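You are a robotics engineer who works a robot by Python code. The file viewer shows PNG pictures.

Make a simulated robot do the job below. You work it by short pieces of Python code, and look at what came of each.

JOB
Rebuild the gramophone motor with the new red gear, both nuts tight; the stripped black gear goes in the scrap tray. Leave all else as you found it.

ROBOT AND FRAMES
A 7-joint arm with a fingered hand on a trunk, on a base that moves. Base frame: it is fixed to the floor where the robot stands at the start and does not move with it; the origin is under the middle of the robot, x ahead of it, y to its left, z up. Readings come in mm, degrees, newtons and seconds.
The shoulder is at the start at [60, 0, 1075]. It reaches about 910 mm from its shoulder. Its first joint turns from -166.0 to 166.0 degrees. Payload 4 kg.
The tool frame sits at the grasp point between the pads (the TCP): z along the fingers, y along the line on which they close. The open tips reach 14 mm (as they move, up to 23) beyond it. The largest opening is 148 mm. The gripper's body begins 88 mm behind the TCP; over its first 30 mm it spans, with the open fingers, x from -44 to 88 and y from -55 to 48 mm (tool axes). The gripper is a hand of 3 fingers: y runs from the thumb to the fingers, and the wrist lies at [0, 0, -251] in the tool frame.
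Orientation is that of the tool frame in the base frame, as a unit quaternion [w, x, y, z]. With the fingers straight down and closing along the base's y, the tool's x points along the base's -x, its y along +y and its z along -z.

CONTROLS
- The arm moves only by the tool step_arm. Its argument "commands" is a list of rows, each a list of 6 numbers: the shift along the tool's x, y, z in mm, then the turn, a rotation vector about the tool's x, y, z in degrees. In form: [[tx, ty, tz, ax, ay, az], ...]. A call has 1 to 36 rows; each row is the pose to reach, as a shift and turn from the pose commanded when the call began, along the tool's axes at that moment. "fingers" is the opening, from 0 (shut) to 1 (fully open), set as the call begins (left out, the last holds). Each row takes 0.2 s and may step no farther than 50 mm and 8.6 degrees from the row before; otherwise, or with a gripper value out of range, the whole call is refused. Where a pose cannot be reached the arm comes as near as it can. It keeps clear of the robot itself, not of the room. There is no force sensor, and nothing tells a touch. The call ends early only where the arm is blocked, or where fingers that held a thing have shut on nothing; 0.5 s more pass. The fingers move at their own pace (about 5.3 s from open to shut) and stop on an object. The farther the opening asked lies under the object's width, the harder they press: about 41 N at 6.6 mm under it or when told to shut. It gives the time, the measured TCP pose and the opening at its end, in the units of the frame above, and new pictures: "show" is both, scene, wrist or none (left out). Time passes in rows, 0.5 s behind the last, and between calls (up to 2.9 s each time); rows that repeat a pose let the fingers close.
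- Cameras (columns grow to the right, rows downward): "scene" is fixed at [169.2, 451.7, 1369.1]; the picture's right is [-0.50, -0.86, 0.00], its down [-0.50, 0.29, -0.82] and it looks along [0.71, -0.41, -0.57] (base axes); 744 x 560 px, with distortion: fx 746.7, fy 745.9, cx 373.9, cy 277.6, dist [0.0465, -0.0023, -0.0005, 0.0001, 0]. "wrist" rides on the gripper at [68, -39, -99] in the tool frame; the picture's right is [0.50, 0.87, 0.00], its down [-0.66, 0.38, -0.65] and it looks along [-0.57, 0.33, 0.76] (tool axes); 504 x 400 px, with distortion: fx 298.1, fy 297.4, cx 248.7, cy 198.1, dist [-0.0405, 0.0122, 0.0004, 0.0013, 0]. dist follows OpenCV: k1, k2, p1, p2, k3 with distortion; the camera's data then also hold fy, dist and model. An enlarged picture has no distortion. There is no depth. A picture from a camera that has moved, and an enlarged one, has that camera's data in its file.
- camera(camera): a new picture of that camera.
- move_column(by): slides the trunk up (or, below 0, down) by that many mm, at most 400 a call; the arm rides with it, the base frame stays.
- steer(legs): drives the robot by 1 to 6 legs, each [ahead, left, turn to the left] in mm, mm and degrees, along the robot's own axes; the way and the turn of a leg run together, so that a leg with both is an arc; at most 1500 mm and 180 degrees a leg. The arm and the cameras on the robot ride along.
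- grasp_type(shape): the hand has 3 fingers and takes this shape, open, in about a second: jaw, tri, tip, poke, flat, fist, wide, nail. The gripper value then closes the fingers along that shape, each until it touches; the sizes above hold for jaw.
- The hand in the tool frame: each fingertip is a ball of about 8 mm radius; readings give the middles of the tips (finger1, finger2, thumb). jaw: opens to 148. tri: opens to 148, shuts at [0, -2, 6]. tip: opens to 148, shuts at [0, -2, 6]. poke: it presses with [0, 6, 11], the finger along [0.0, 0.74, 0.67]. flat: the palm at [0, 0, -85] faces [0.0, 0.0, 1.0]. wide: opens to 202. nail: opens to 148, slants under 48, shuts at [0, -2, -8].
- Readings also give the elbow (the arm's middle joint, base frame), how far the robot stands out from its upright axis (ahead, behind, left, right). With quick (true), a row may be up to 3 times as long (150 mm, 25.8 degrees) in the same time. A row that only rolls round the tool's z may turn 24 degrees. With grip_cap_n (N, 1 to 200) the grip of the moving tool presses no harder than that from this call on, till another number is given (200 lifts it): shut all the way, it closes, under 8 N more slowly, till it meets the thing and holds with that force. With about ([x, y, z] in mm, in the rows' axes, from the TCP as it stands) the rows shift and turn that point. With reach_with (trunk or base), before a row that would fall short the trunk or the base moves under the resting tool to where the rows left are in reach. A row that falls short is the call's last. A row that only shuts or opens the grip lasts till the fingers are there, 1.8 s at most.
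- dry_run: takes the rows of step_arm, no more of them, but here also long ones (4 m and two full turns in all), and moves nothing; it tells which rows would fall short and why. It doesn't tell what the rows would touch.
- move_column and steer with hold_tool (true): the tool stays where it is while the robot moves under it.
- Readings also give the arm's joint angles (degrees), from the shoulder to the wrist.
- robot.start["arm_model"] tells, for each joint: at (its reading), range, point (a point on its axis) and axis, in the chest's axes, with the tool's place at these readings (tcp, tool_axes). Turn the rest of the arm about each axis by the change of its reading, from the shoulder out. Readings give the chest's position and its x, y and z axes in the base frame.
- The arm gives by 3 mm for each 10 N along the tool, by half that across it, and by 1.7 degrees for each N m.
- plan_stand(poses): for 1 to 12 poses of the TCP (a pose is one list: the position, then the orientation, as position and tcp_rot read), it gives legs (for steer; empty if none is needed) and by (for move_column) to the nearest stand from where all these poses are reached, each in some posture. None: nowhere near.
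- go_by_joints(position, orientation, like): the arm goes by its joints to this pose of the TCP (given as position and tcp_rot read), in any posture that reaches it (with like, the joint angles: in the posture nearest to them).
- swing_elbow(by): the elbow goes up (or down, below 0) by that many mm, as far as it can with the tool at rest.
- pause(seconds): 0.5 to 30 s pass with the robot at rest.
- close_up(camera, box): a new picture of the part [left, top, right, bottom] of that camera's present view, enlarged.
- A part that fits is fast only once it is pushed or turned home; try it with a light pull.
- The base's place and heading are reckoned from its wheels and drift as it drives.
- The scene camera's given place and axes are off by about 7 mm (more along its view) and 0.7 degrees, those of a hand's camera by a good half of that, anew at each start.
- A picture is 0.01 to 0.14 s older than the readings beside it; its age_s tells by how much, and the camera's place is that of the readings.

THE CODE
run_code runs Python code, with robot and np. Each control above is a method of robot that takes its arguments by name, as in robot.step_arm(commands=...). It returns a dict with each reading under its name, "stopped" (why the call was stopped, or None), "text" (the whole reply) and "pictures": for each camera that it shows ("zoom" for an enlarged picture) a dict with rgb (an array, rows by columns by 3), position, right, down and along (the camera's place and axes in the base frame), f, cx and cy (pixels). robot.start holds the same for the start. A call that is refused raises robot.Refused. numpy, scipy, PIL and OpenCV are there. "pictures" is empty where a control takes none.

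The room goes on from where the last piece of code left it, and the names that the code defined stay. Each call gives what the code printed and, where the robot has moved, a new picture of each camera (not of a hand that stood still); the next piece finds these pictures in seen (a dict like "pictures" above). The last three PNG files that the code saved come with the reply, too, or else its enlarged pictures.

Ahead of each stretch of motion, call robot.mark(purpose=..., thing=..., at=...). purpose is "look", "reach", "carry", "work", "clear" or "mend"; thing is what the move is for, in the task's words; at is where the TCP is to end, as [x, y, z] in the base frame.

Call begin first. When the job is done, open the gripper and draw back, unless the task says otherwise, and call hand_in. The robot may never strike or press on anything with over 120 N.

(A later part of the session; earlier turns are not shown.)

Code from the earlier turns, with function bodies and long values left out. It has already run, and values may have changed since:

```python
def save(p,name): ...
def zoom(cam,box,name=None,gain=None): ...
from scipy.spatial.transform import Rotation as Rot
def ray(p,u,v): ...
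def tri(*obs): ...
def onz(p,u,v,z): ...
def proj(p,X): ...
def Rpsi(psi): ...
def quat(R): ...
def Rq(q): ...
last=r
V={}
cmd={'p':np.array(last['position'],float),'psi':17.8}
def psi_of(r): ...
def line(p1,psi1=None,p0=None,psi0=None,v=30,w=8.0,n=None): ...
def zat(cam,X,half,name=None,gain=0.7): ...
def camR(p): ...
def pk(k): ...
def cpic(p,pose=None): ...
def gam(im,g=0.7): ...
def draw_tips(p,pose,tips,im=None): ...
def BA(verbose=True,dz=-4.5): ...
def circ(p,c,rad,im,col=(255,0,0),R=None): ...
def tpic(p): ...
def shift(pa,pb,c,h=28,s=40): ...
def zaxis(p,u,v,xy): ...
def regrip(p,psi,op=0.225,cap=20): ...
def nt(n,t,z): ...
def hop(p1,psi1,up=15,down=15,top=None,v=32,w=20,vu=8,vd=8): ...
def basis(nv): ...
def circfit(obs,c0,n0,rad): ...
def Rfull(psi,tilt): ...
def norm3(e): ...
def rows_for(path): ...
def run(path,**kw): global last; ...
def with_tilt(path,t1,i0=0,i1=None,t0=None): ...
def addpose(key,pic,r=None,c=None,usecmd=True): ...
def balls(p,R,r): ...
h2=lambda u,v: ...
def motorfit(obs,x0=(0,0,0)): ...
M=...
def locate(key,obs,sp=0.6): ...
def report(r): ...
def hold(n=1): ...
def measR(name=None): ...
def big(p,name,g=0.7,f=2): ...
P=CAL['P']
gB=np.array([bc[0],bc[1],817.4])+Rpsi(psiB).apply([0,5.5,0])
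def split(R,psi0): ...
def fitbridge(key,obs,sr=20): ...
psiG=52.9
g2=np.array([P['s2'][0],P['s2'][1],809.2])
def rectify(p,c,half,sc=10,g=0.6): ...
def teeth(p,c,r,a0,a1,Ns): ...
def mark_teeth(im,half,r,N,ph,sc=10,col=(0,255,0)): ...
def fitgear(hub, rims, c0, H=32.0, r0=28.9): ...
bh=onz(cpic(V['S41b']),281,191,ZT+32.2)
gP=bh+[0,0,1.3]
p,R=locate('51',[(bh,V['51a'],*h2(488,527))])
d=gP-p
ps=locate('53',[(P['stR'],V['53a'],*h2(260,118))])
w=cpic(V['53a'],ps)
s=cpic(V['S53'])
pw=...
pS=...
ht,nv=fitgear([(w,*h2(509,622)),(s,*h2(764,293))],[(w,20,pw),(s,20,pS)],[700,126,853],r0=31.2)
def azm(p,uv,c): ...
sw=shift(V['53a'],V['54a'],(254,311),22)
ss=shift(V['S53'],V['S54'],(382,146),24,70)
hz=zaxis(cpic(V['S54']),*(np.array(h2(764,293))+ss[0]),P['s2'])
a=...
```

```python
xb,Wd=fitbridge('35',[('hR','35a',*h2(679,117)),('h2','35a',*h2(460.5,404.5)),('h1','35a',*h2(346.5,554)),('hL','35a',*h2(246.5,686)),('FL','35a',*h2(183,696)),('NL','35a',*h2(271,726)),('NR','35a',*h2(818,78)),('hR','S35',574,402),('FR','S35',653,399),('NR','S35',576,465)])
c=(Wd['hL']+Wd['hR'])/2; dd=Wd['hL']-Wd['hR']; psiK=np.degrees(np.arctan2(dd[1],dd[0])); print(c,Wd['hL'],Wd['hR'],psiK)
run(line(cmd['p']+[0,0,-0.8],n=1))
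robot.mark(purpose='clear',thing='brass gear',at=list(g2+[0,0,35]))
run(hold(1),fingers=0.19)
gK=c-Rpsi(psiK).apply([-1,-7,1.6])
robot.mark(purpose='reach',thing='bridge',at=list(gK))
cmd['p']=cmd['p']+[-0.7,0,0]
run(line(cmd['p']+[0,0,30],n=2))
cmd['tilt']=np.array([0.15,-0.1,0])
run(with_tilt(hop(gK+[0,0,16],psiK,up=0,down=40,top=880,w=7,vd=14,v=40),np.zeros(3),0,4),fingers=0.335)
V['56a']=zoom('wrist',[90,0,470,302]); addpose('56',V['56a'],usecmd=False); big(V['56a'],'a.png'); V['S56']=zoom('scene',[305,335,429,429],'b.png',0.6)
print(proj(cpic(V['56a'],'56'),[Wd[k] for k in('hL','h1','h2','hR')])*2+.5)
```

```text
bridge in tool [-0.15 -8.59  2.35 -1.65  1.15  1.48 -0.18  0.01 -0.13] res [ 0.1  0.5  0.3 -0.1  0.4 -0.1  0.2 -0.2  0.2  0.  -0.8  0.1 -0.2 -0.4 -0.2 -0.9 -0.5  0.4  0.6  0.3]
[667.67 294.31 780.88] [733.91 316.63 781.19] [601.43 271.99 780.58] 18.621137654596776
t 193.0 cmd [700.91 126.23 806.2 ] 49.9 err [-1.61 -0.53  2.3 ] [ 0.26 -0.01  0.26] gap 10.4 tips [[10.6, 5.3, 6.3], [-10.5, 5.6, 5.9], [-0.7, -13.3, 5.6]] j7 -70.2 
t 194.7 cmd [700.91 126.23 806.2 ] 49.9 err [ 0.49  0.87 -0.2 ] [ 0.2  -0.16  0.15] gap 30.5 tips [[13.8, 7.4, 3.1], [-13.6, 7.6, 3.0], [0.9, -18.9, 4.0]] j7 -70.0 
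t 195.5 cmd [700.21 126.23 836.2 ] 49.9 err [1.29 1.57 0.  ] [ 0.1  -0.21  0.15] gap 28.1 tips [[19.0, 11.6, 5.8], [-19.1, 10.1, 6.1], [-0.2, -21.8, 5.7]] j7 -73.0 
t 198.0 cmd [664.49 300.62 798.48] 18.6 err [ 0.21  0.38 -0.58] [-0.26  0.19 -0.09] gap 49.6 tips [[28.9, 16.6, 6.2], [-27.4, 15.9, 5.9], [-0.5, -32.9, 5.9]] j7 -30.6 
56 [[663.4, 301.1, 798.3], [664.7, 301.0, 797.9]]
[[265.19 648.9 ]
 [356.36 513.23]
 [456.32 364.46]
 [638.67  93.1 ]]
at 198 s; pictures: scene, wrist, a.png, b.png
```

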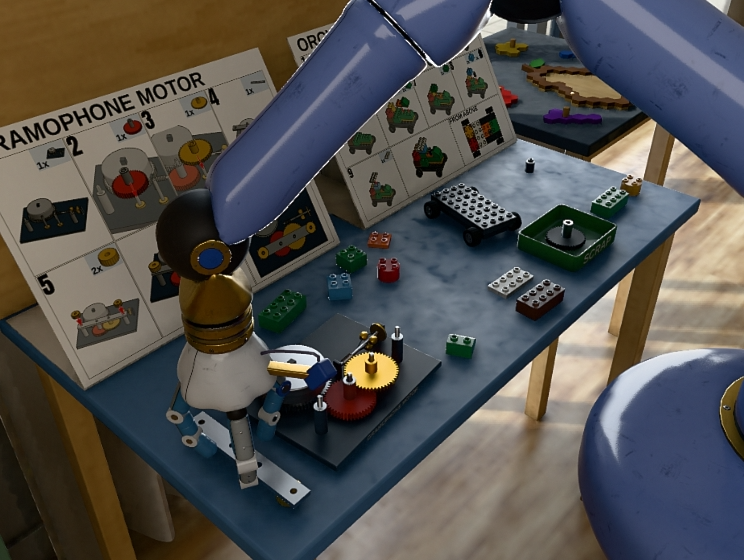

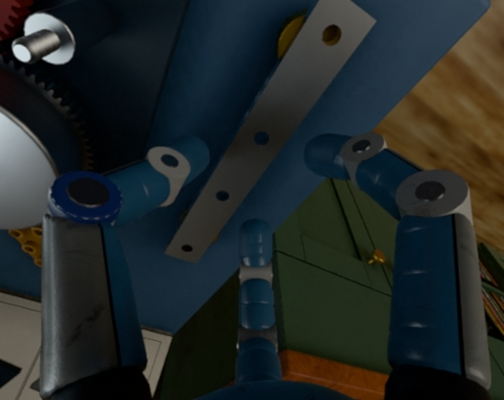

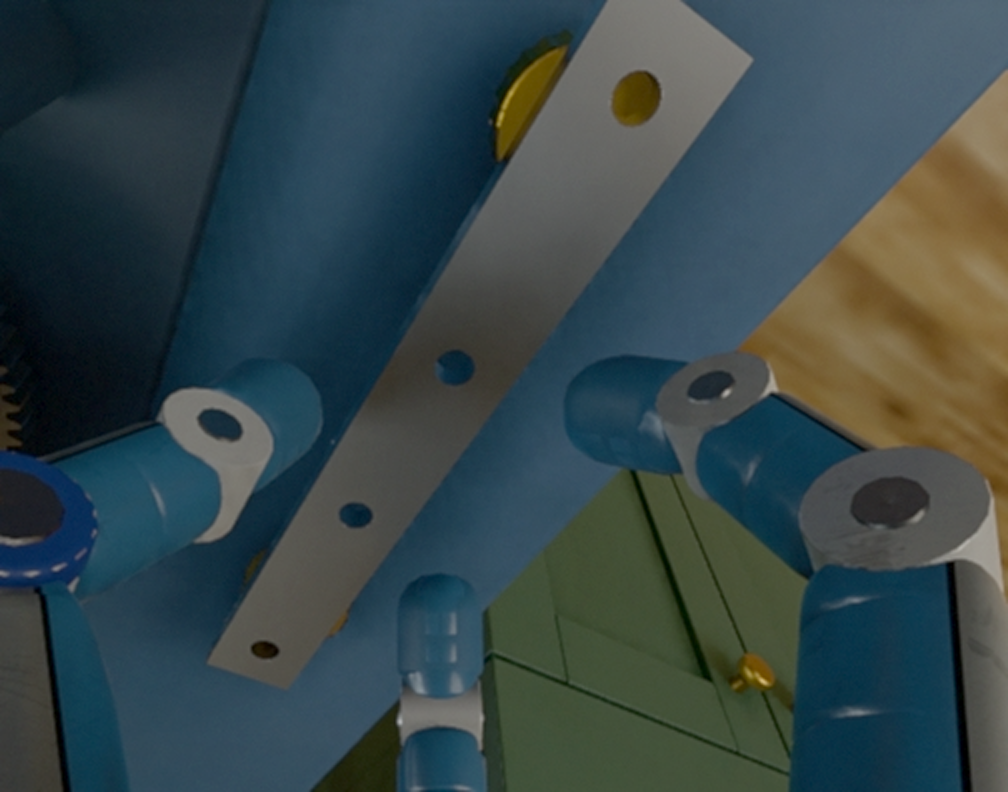

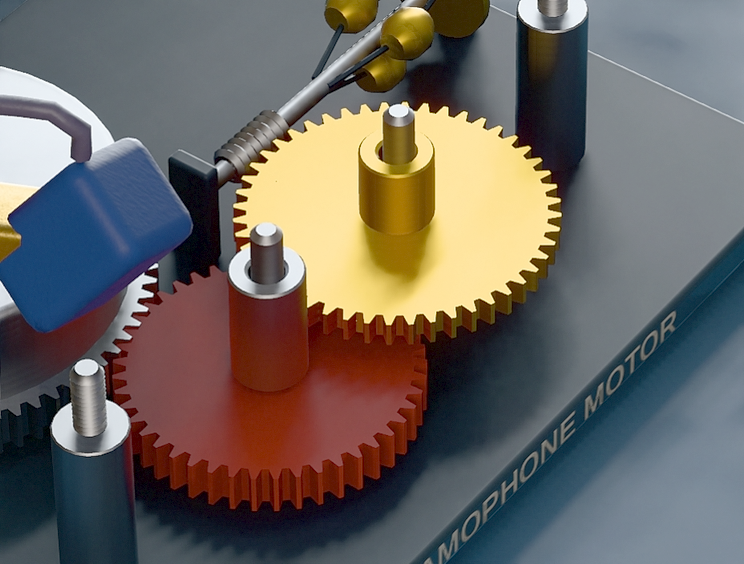

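```python
p,R=locate('56',[(Wd['hL'],V['56a'],*h2(264.5,650)),(Wd['h1'],V['56a'],*h2(355,515)),(Wd['h2'],V['56a'],*h2(454.5,367)),(Wd['hR'],V['56a'],*h2(636,98))])
cmd['p']=cmd['p']+(p-cmd['p'])*[1,1,0]+[0,0,0.3]
gK=c-Rpsi(psiK).apply([-0.5,-7,2.6])
run(line(gK,n=3))
run(hold(2),fingers=0,grip_cap_n=8)
V['57a']=zoom('wrist',[90,0,470,302]); addpose('57',V['57a'],usecmd=False); big(V['57a'],'a.png')
robot.mark(purpose='carry',thing='bridge',at=list(gB))
run(line(cmd['p']+[0,0,10],n=3))
V['58a']=zoom('wrist',[90,0,470,302]); addpose('58',V['58a'],usecmd=False); big(V['58a'],'b.png'); V['S58']=zoom('scene',[170,405,330,526],'c.png',0.7)
```

```text
locate 56 [663.5  300.83 798.1 ] corr [-0.54 -0.21  0.01  0.   -0.    0.  ] res [-0.1  0.1  0.1  0.   0.1  0.   0.1 -0.4] off [-0.99  0.21 -0.39]
t 198.9 cmd [664.96 300.78 783.48] 18.6 err [-0.56 -1.58 -0.28] [-0.26  0.19 -0.09] gap 49.6 tips [[28.9, 16.6, 6.2], [-27.4, 15.9, 5.9], [-0.5, -32.9, 5.9]] j7 -30.2 
t 200.8 cmd [664.96 300.78 783.48] 18.6 err [-0.46 -1.48 -0.38] [-0.26  0.19 -0.09] gap 26.7 tips [[14.6, 11.7, 4.1], [-14.2, 10.5, 4.0], [-0.4, -22.9, 6.4]] j7 -30.2 
57 [[664.3, 299.8, 781.9], [664.5, 299.3, 783.1]]
t 201.9 cmd [664.96 300.78 793.48] 18.6 err [ 1.74 -0.48  0.52] [-0.26  0.19 -0.09] gap 26.3 tips [[13.2, 10.7, 2.9], [-11.6, 11.4, 4.1], [0.7, -23.3, 7.3]] j7 -30.8 
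58 [[665.5, 301.2, 791.4], [666.7, 300.3, 794.0]]
at 202 s; pictures: scene, wrist, a.png, b.png, c.png
```

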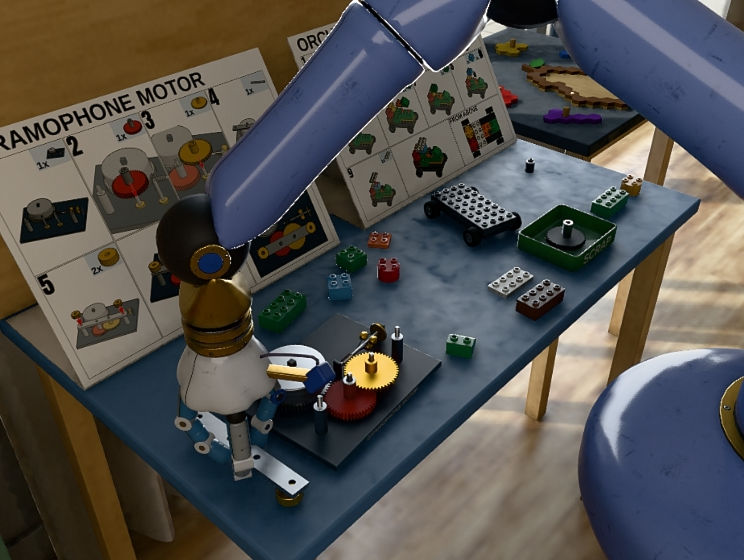

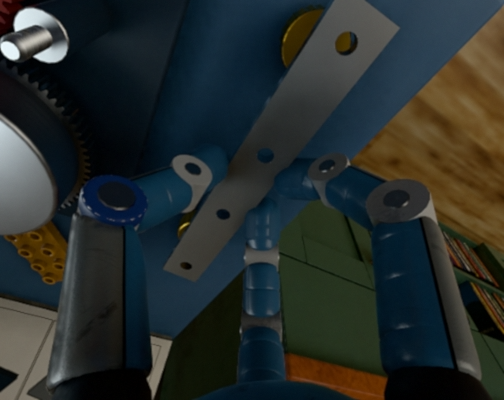

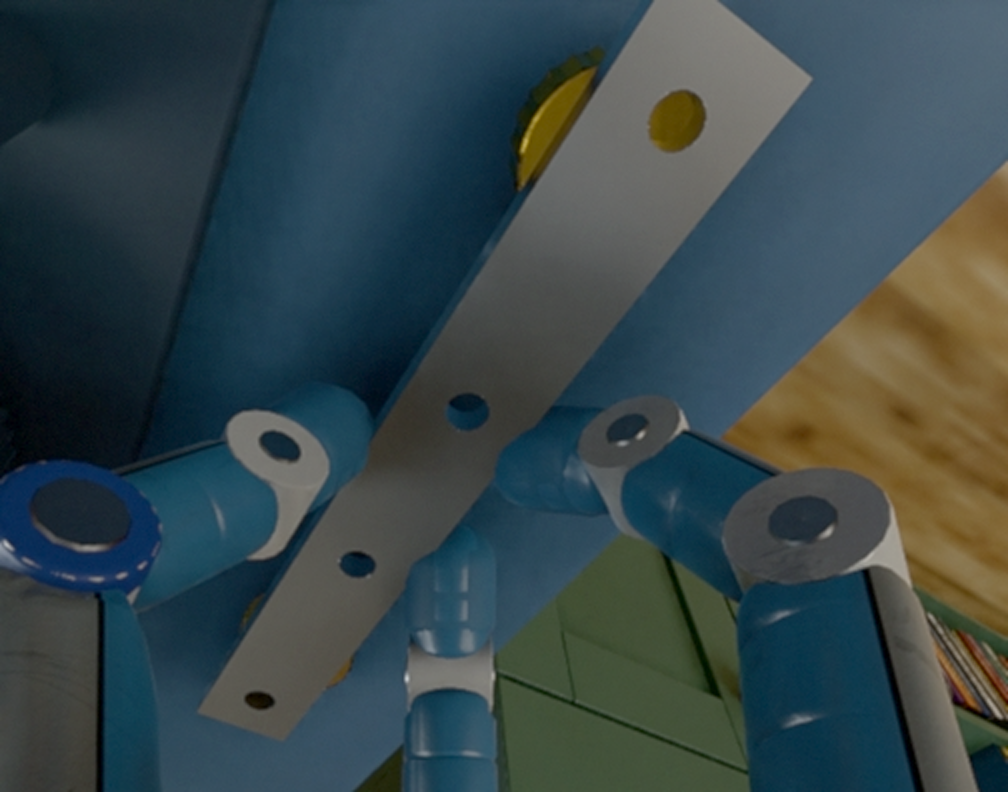

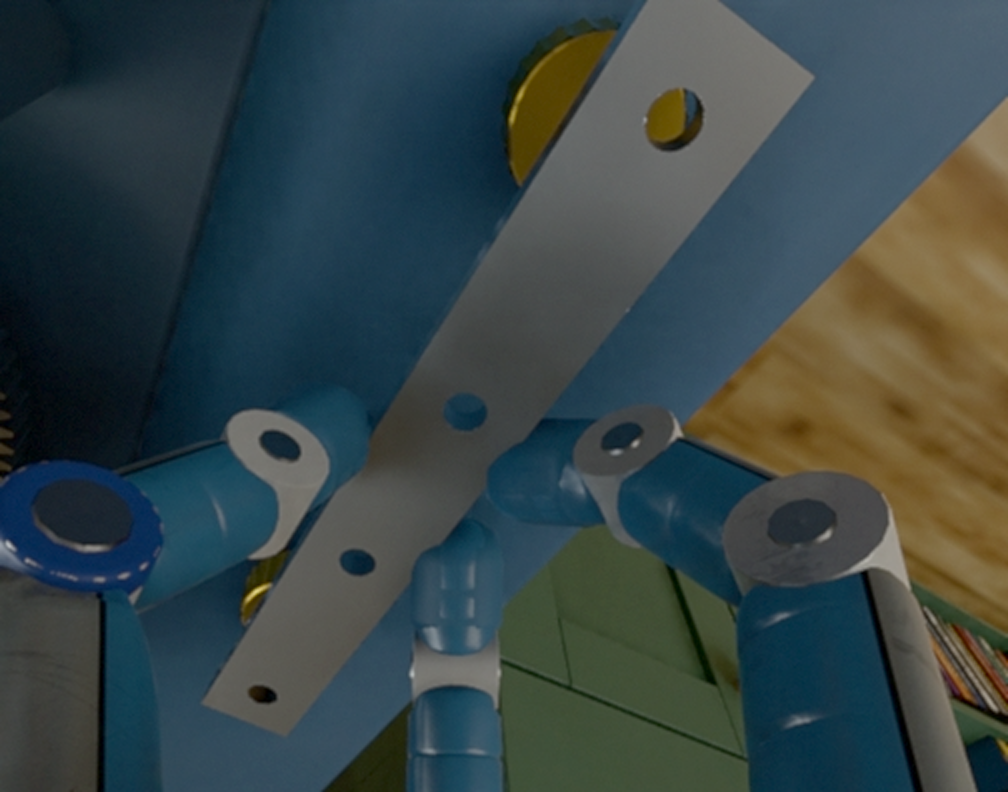

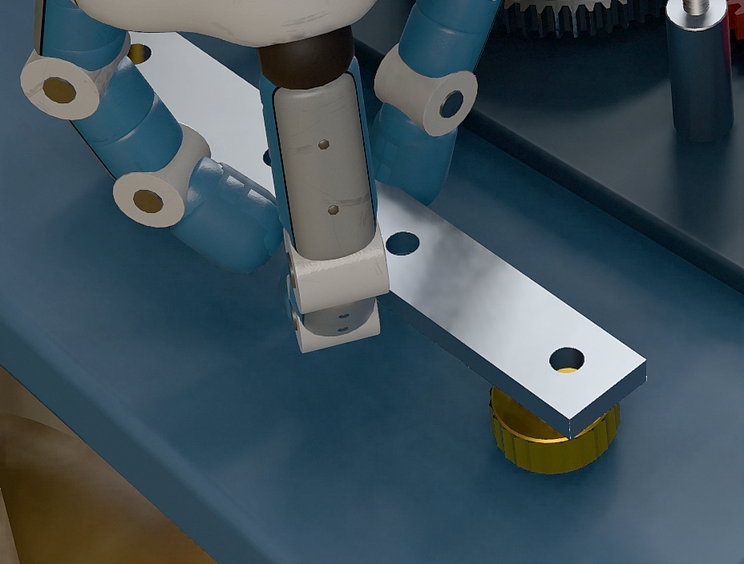

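```python
xb,Wd=fitbridge('58',[('hR','58a',*h2(674,119)),('h2','58a',*h2(465.5,411.5)),('h1','58a',*h2(357.5,562)),('hL','58a',*h2(262.5,694)),('FL','58a',*h2(202,704)),('NL','58a',*h2(285,736)),('NR','58a',*h2(815,76)),('hR','S58',567,360),('h2','S58',402.5,243),('FR','S58',645,360),('NR','S58',569,419)])
sc_=(P['stL']+P['stR'])/2; dd=P['stL']-P['stR']; psiB=np.degrees(np.arctan2(dd[1],dd[0]))
Rt=Rpsi(psiB)*Rot.from_rotvec(xb[3:6],degrees=True).inv(); ps_,tl_=split(Rt,psiB); tg=np.array([sc_[0],sc_[1],834])-Rt.apply(xb[:3]); print(psiB,ps_,tl_,tg)
path=hop(tg,ps_,up=52,down=10,top=868,w=7,vu=13,vd=5)
run(with_tilt(path,tl_,4,-2))
V['59a']=zoom('wrist',[130,0,430,300]); addpose('59',V['59a'],usecmd=False); big(V['59a'],'a.png',0.7,3); V['S59']=zoom('scene',[295,305,425,422]); big(V['S59'],'b.png',0.7)
```

```text
bridge in tool [-0.67 -6.71  1.97 -5.76  1.02 -0.39  0.13  0.3   0.01] res [ 0.1  0.6  0.1 -0.3  0.1 -0.1  0.1  0.2 -0.3 -0.4  0.3  0.4 -0.1 -0.1 -0.7 -0.3  0.3  0.1  0.7 -0.   0.1  0.2]
112.7953051127341 112.40308546367027 [ 3.16 -4.92  0.  ] [685.74 141.4  835.27]
t 206.2 cmd [685.74 141.4  835.27] 112.4 err [ 0.66  0.4  -0.67] [-0.08  0.25 -0.03] gap 26.3 tips [[11.9, 10.3, 3.4], [-9.9, 10.8, 2.6], [0.7, -23.3, 7.3]] j7 -118.2 
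59 [[685.7, 141.0, 833.5], [686.4, 141.8, 834.6]]
at 206 s; pictures: scene, wrist, a.png, b.png
```

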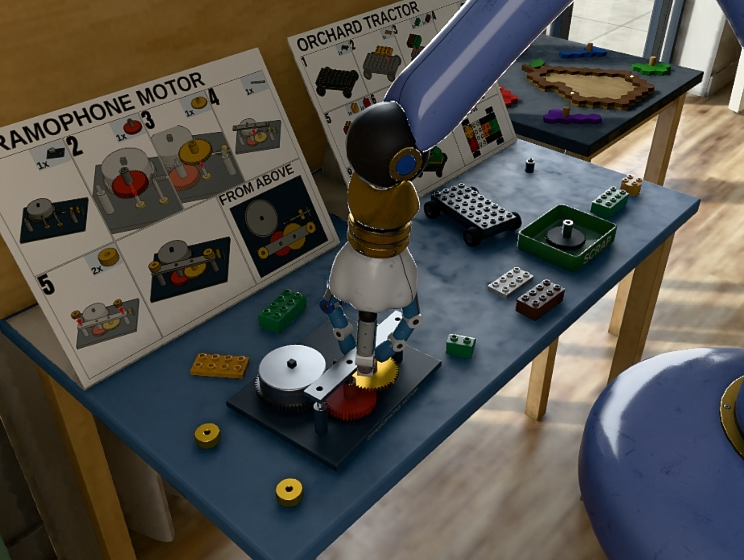

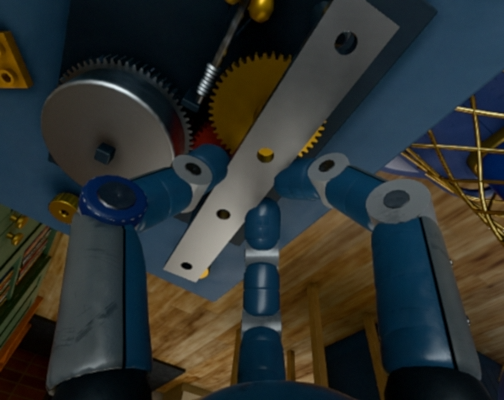

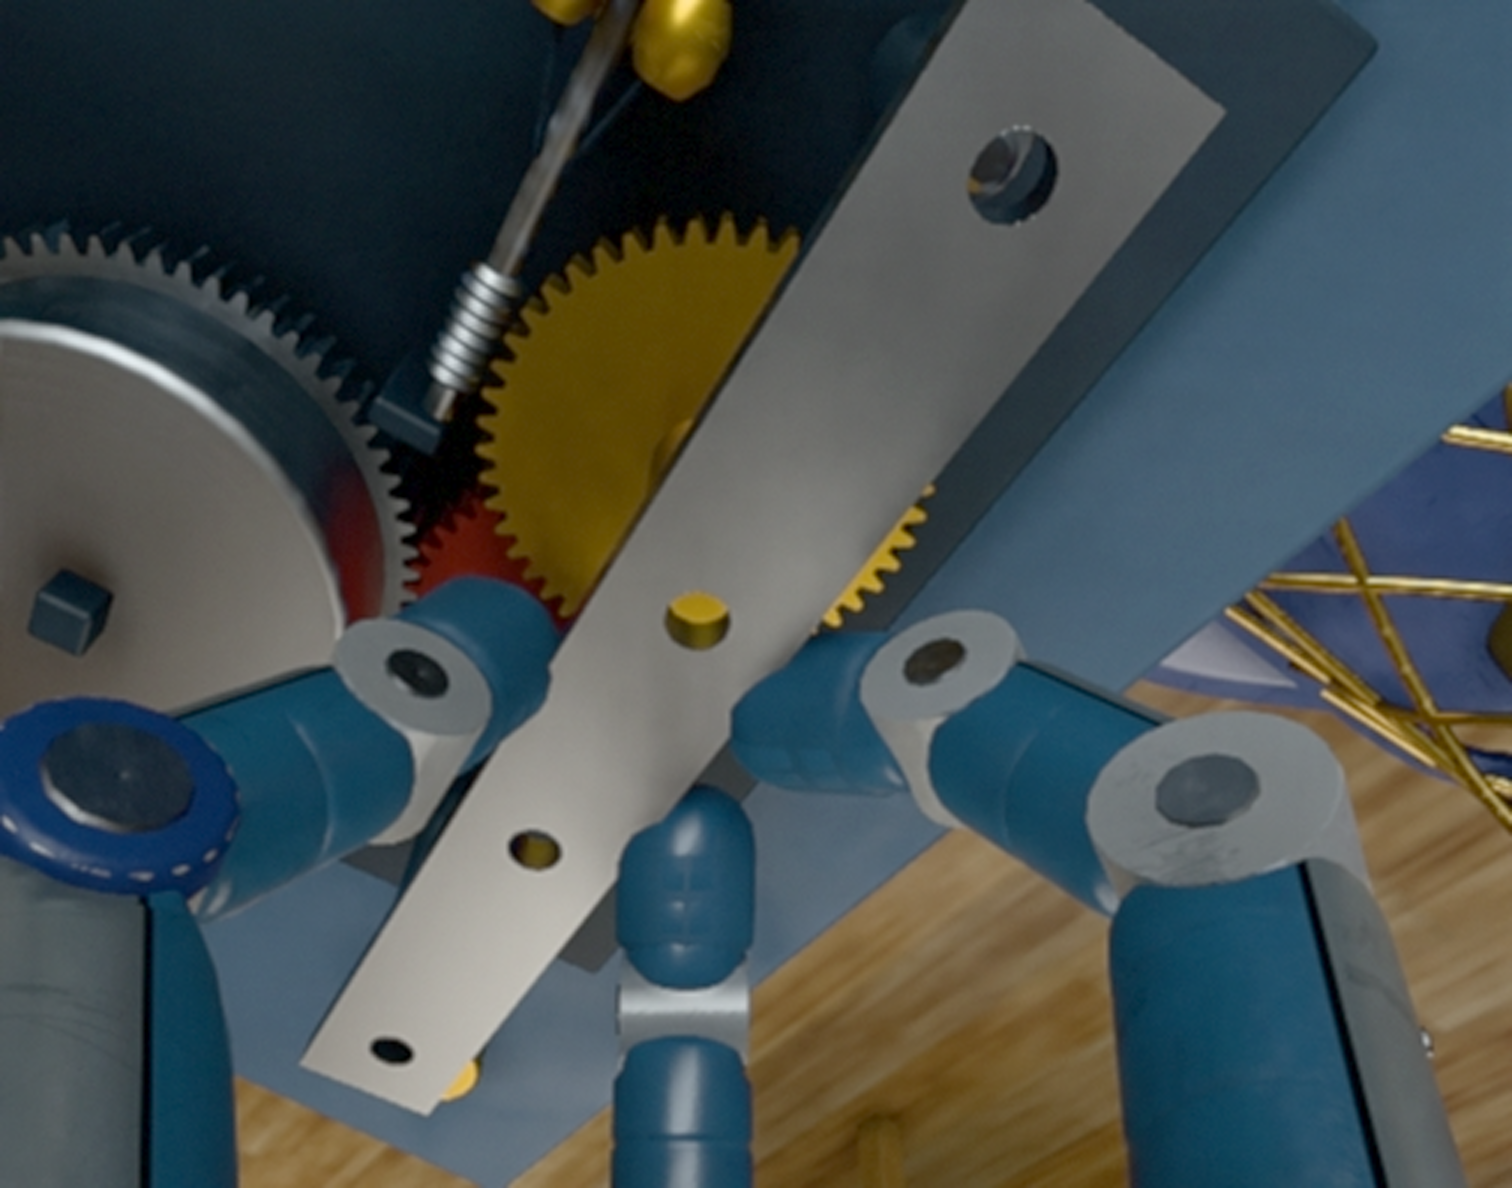

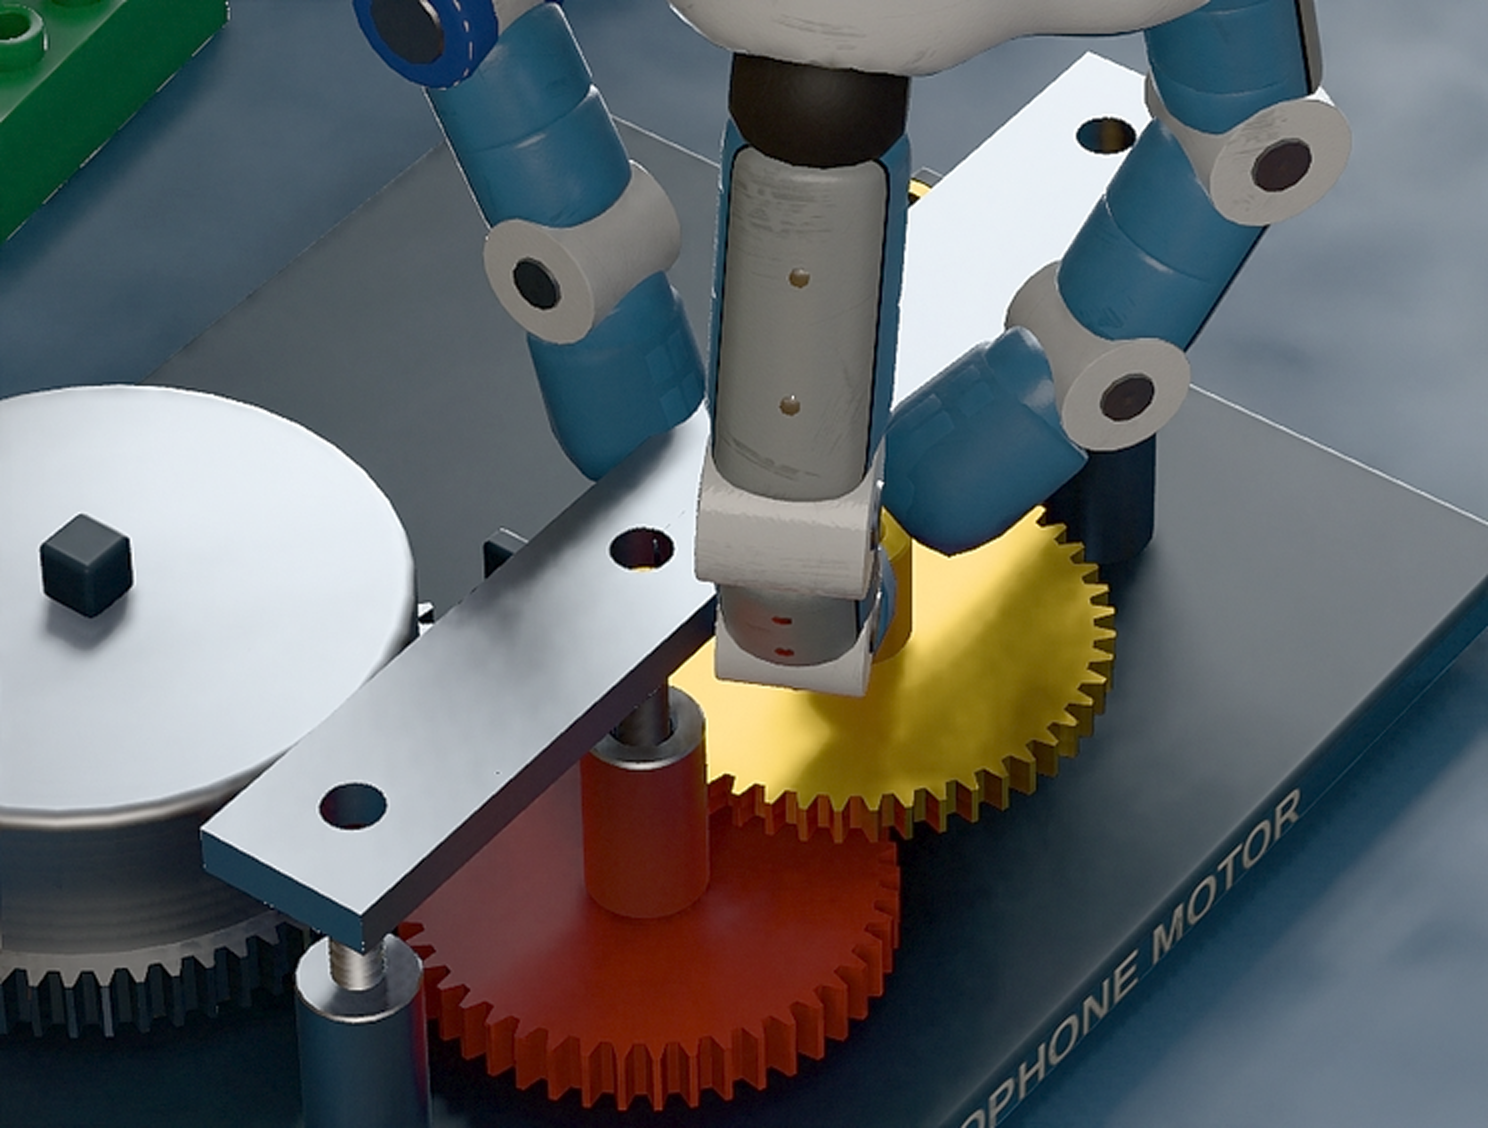

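```python
h3=lambda u,v:((u-1)/3,(v-1)/3)
print(proj(cpic(V['S59']),[M['barrel']])*2+.5)
ps=locate('59',[(P['stR'],V['59a'],*h3(994,157)),(M['barrel'],V['59a'],*h3(62,628)),(M['pNR'],V['59a'],*h3(1377,46)),(M['pNL'],V['59a'],*h3(595,972))])
xb,Wd=fitbridge('59',[('hR','59a',*h3(1012,175)),('h2','59a',*h3(698,620)),('h1','59a',*h3(535,850)),('hL','59a',*h3(391.5,1050)),('FL','59a',*h3(300,1064)),('NL','59a',*h3(427,1116)),('NR','59a',*h3(1227,111)),('hL','S59',*h2(352.5,806)),('h1','S59',*h2(641,548.5)),('hR','S59',*h2(1105,135)),('FL','S59',*h2(200,828)),('NL','S59',*h2(360,915)),('FR','S59',*h2(1088,51))])
for h,k in(('hL','stL'),('h1','s1'),('h2','s2'),('hR','stR')): print(h,Wd[h]-P[k])
print('roll',Wd['NL']-Wd['FL'])
```

```text
[[ 83.93 540.61]]
locate 59 [686.25 141.13 834.71] corr [ 0.18 -0.28  0.69 -0.09 -0.02  0.  ] res [-0.8  1.1 -0.7 -0.5  1.5 -0.8  0.3 -0. ] off [ 0.51 -0.26 -0.56]
bridge in tool [-0.59 -6.79  1.71 -5.58  1.31 -0.68 -0.37 -0.16 -0.18] res [ 0.2  1.  -0.2  0.4 -0.  -0.1  0.3  0.  -0.  -0.1  0.2 -0.8  0.1 -0.7  0.2 -0.3 -0.   0.1 -0.1  0.1 -0.   0.1 -0.1 -0.3 -0.3  0.1]
hL [-0.04 -0.53 10.63]
h1 [-0.02 -0.53 16.28]
h2 [ 0.07 -0.36 16.5 ]
hR [ 0.49 -0.45 11.57]
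roll [-20.25  -8.6    0.04]
at 206 s; pictures: none, as the robot has not moved
```

```python
run(line(cmd['p']+[-0.1,0.5,-10],n=4))
V['60a']=zoom('wrist',[130,0,430,300]); V['S60']=zoom('scene',[295,305,425,422],'a.png',0.7)
s1_=shift(V['59a'],V['60a'],(408,37),14,12); s2_=shift(V['59a'],V['60a'],(104,354),12,12); print(s1_,s2_)
if s1_ and s2_ and max(np.abs(s1_[0]).max(),np.abs(s2_[0]).max())<4:
    run(line(cmd['p']+[0,0,-9.8],n=4))
V['61a']=zoom('wrist',[130,0,430,300]); big(V['61a'],'c.png'); V['S61']=zoom('scene',[295,318,419,422],'b.png',0.7)
```

```text
t 207.3 cmd [685.64 141.9  825.27] 112.4 err [ 1.36  0.1  -0.57] [ 0.01  0.18 -0.03] gap 26.2 tips [[11.7, 10.4, 2.9], [-9.9, 10.8, 2.6], [0.7, -23.3, 7.3]] j7 -116.9 
(array([0.16, 0.09]), 1.0) (array([0.06, 0.02]), 1.0)
t 208.5 cmd [685.64 141.9  815.47] 112.4 err [ 2.36 -0.9   0.13] [ 0.01  0.18 -0.03] gap 26.2 tips [[11.7, 10.4, 2.9], [-9.9, 10.8, 2.6], [0.6, -22.4, 6.7]] j7 -115.9
at 209 s; pictures: scene, wrist, a.png, c.png, b.png
```

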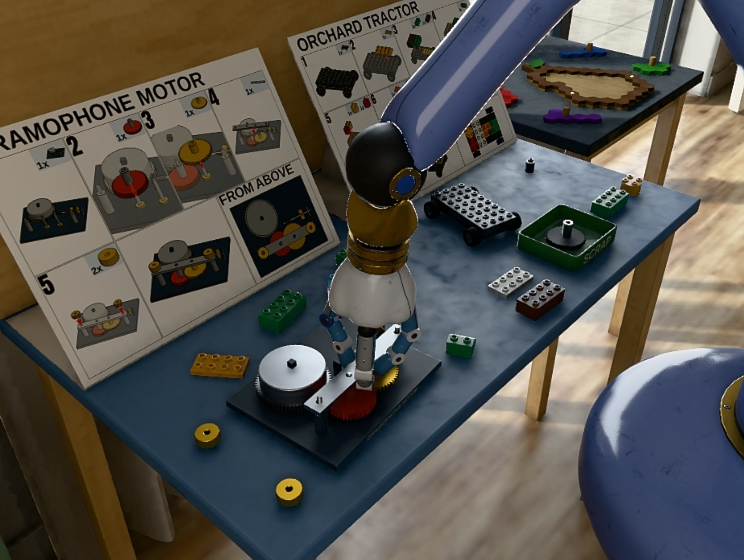

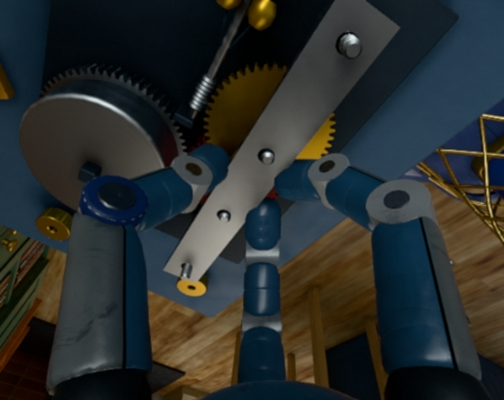

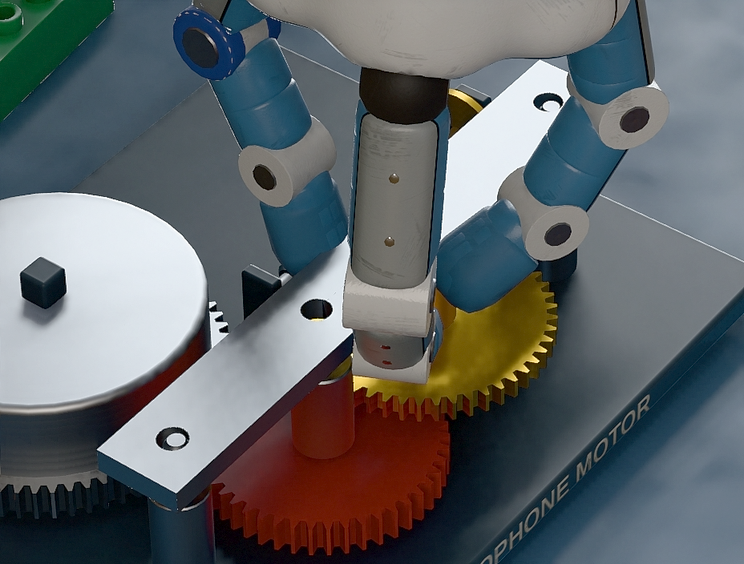

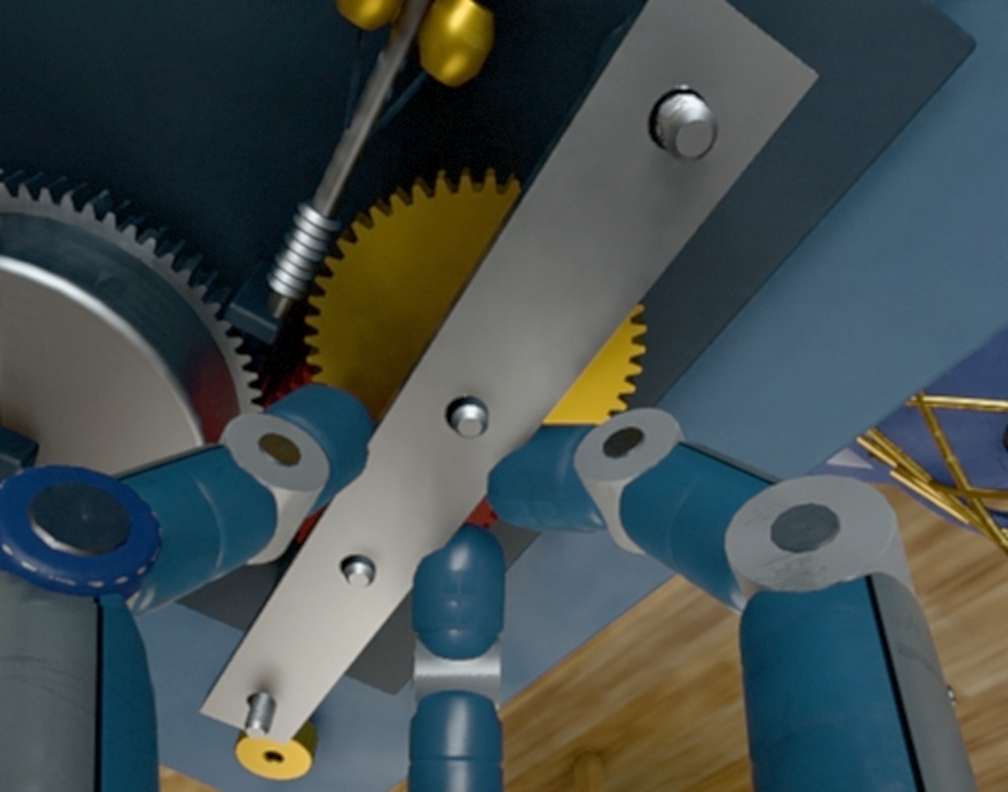

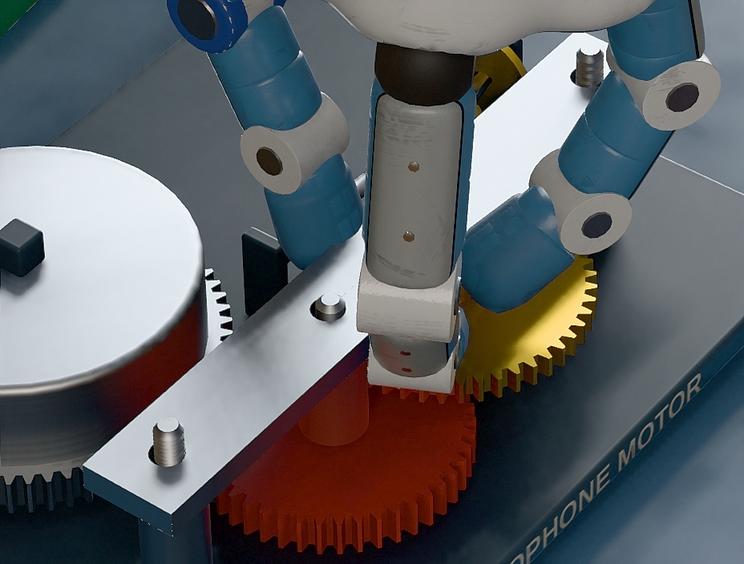

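```python
robot.mark(purpose='clear',thing='bridge',at=list(cmd['p']+[0,0,30]))
run(hold(1),fingers=0.31)
gA=np.r_[P['parkA'][:2],777.3]
robot.mark(purpose='reach',thing='left nut',at=list(gA))
run(line(cmd['p']+[0,0,26],n=2))
cmd['tilt']=cmd['tilt']+[-0.05,0.15,0]; cmd['p']=cmd['p']+[0.7,0,-0.3]
run(with_tilt(hop(gA+[0,0,1],150,up=0,down=40,top=880,w=7,vd=10,v=36),np.zeros(3),0,5),fingers=0.24)
V['62a']=zoom('wrist',[176,126,336,253],'a.png',0.6); addpose('62',V['62a'],usecmd=False); V['S62']=zoom('scene',[295,318,419,422],'b.png',0.7)
print(proj(cpic(V['62a'],'62'),[P['parkA']]))
```

```text
t 210.0 cmd [685.64 141.9  815.47] 112.4 err [ 2.36 -0.8  -0.17] [ 0.01  0.18 -0.03] gap 46.3 tips [[25.8, 15.8, 6.1], [-26.2, 15.6, 5.7], [-0.7, -30.7, 5.8]] j7 -115.8 
t 210.8 cmd [685.64 141.9  841.47] 112.4 err [-0.54  2.6   2.63] [-0.11 -0.01 -0.11] gap 46.1 tips [[25.8, 15.8, 6.1], [-26.2, 15.6, 5.7], [-0.7, -30.7, 5.8]] j7 -118.9 
t 213.5 cmd [610.89 273.11 778.3 ] 150.0 err [-0.89 -0.01 -0.2 ] [-0.2  -0.3  -0.13] gap 35.2 tips [[21.8, 13.2, 6.0], [-21.5, 11.6, 5.5], [-0.3, -25.6, 5.6]] j7 -138.6 
62 [[610.4, 273.3, 778.4], [610.0, 273.1, 778.1]]
[[251.95 193.04]]
at 213 s; pictures: scene, wrist, a.png, b.png
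```

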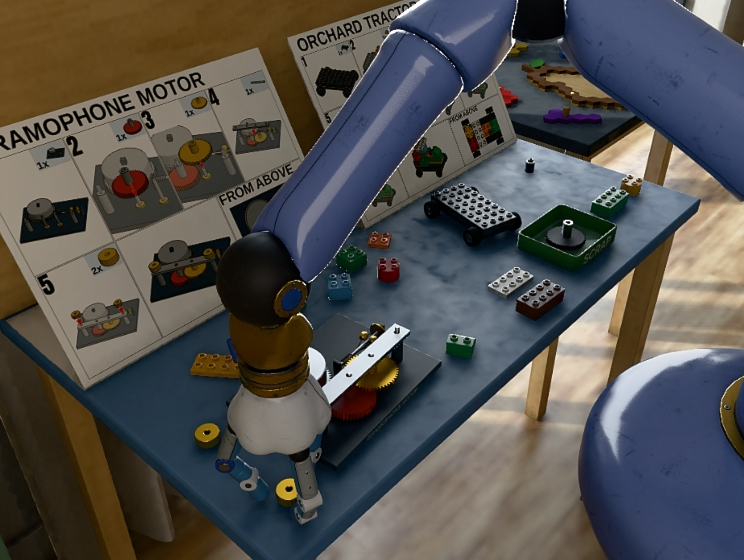

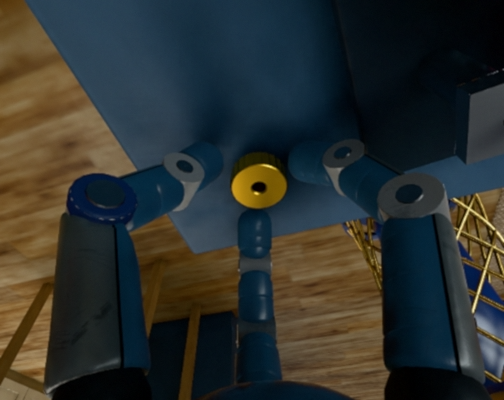

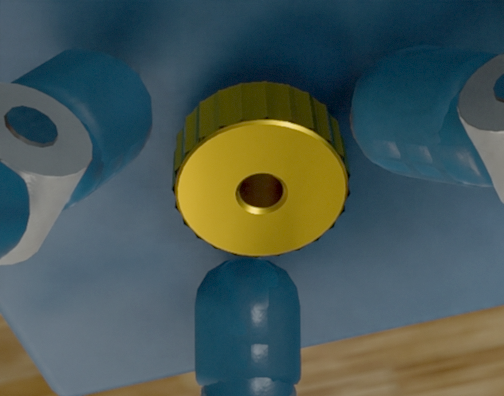

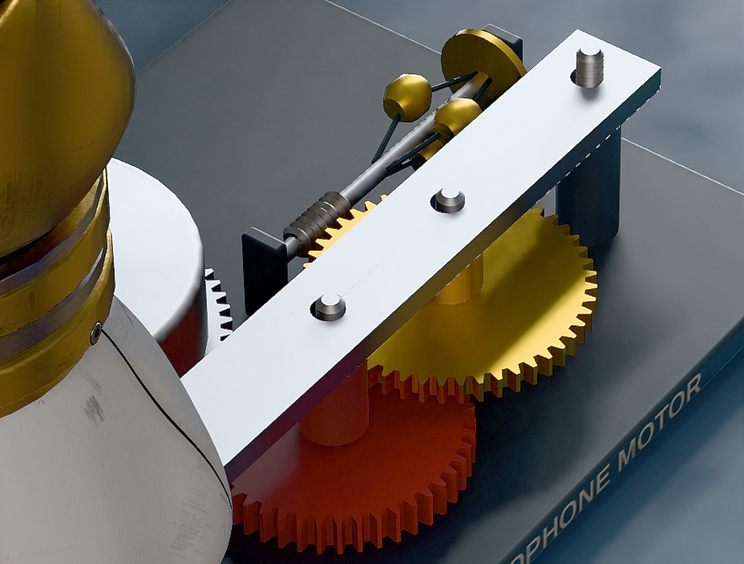

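```python
Sx=zoom('scene',[180,410,320,516]); sA=shift(V['S29'],Sx,(577,420),24); sB=shift(V['S29'],Sx,(141,118),24); print(sA,sB)
nA=onz(cpic(Sx),577.5+sA[0][0],420+sA[0][1],774.7); nB=onz(cpic(Sx),141+sB[0][0],118.5+sB[0][1],774.7); print(nA,nB)
p,R=locate('62',[(nA,V['62a'],262,193)])
a=cmd['p']+(nA+[0,0,2.4]-p)*[1.2,1.2,1]
run(line(a,n=1)+[(a,cmd['psi'])]*2,fingers=0,grip_cap_n=6)
V['63a']=zoom('wrist',[176,126,336,253],'c.png',0.6)
assert 18<last['finger_gap']<26
stL=P['stL']; robot.mark(purpose='carry',thing='left nut',at=[stL[0],stL[1],836])
run(hop([stL[0]+0.3,stL[1],844],153,up=64,down=6,top=868,vu=8,vd=6,v=25))
V['64a']=zoom('wrist',[206,150,306,229]); big(V['64a'],'a.png',0.6); addpose('64',V['64a'],usecmd=False); V['S64']=zoom('scene',[258,338,382,432]); big(V['S64'],'b.png',0.7); V['64b']=zoom('wrist',[300,40,504,202],'c.png',0.7)
```

```text
(array([ 1.96, -0.8 ]), 0.99) (array([ 1.65, -0.73]), 0.98)
[610.6  272.78 774.7 ] [723.46 315.65 774.7 ]
locate 62 [609.82 274.31 778.49] corr [-0.35  1.11  0.22  0.    0.    0.  ] res [-0.5  0.2] off [-1.07  1.2   0.19]
t 214.6 cmd [611.82 271.27 776.91] 150.0 err [-0.02  1.43  0.69] [-0.2  -0.3  -0.13] gap 21.8 tips [[15.5, 8.7, 5.8], [-16.9, 9.2, 5.5], [0.2, -19.1, 6.2]] j7 -138.7 
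t 217.9 cmd [665.07 209.04 844.  ] 153.0 err [ 0.03 -0.04 -0.3 ] [ 0.08 -0.14 -0.07] gap 21.6 tips [[16.1, 9.3, 6.4], [-17.5, 10.3, 6.1], [0.2, -19.1, 6.2]] j7 -155.0 
64 [[665.8, 208.6, 843.0], [665.1, 209.0, 843.7]]
at 218 s; pictures: scene, wrist, a.png, b.png, c.png
```

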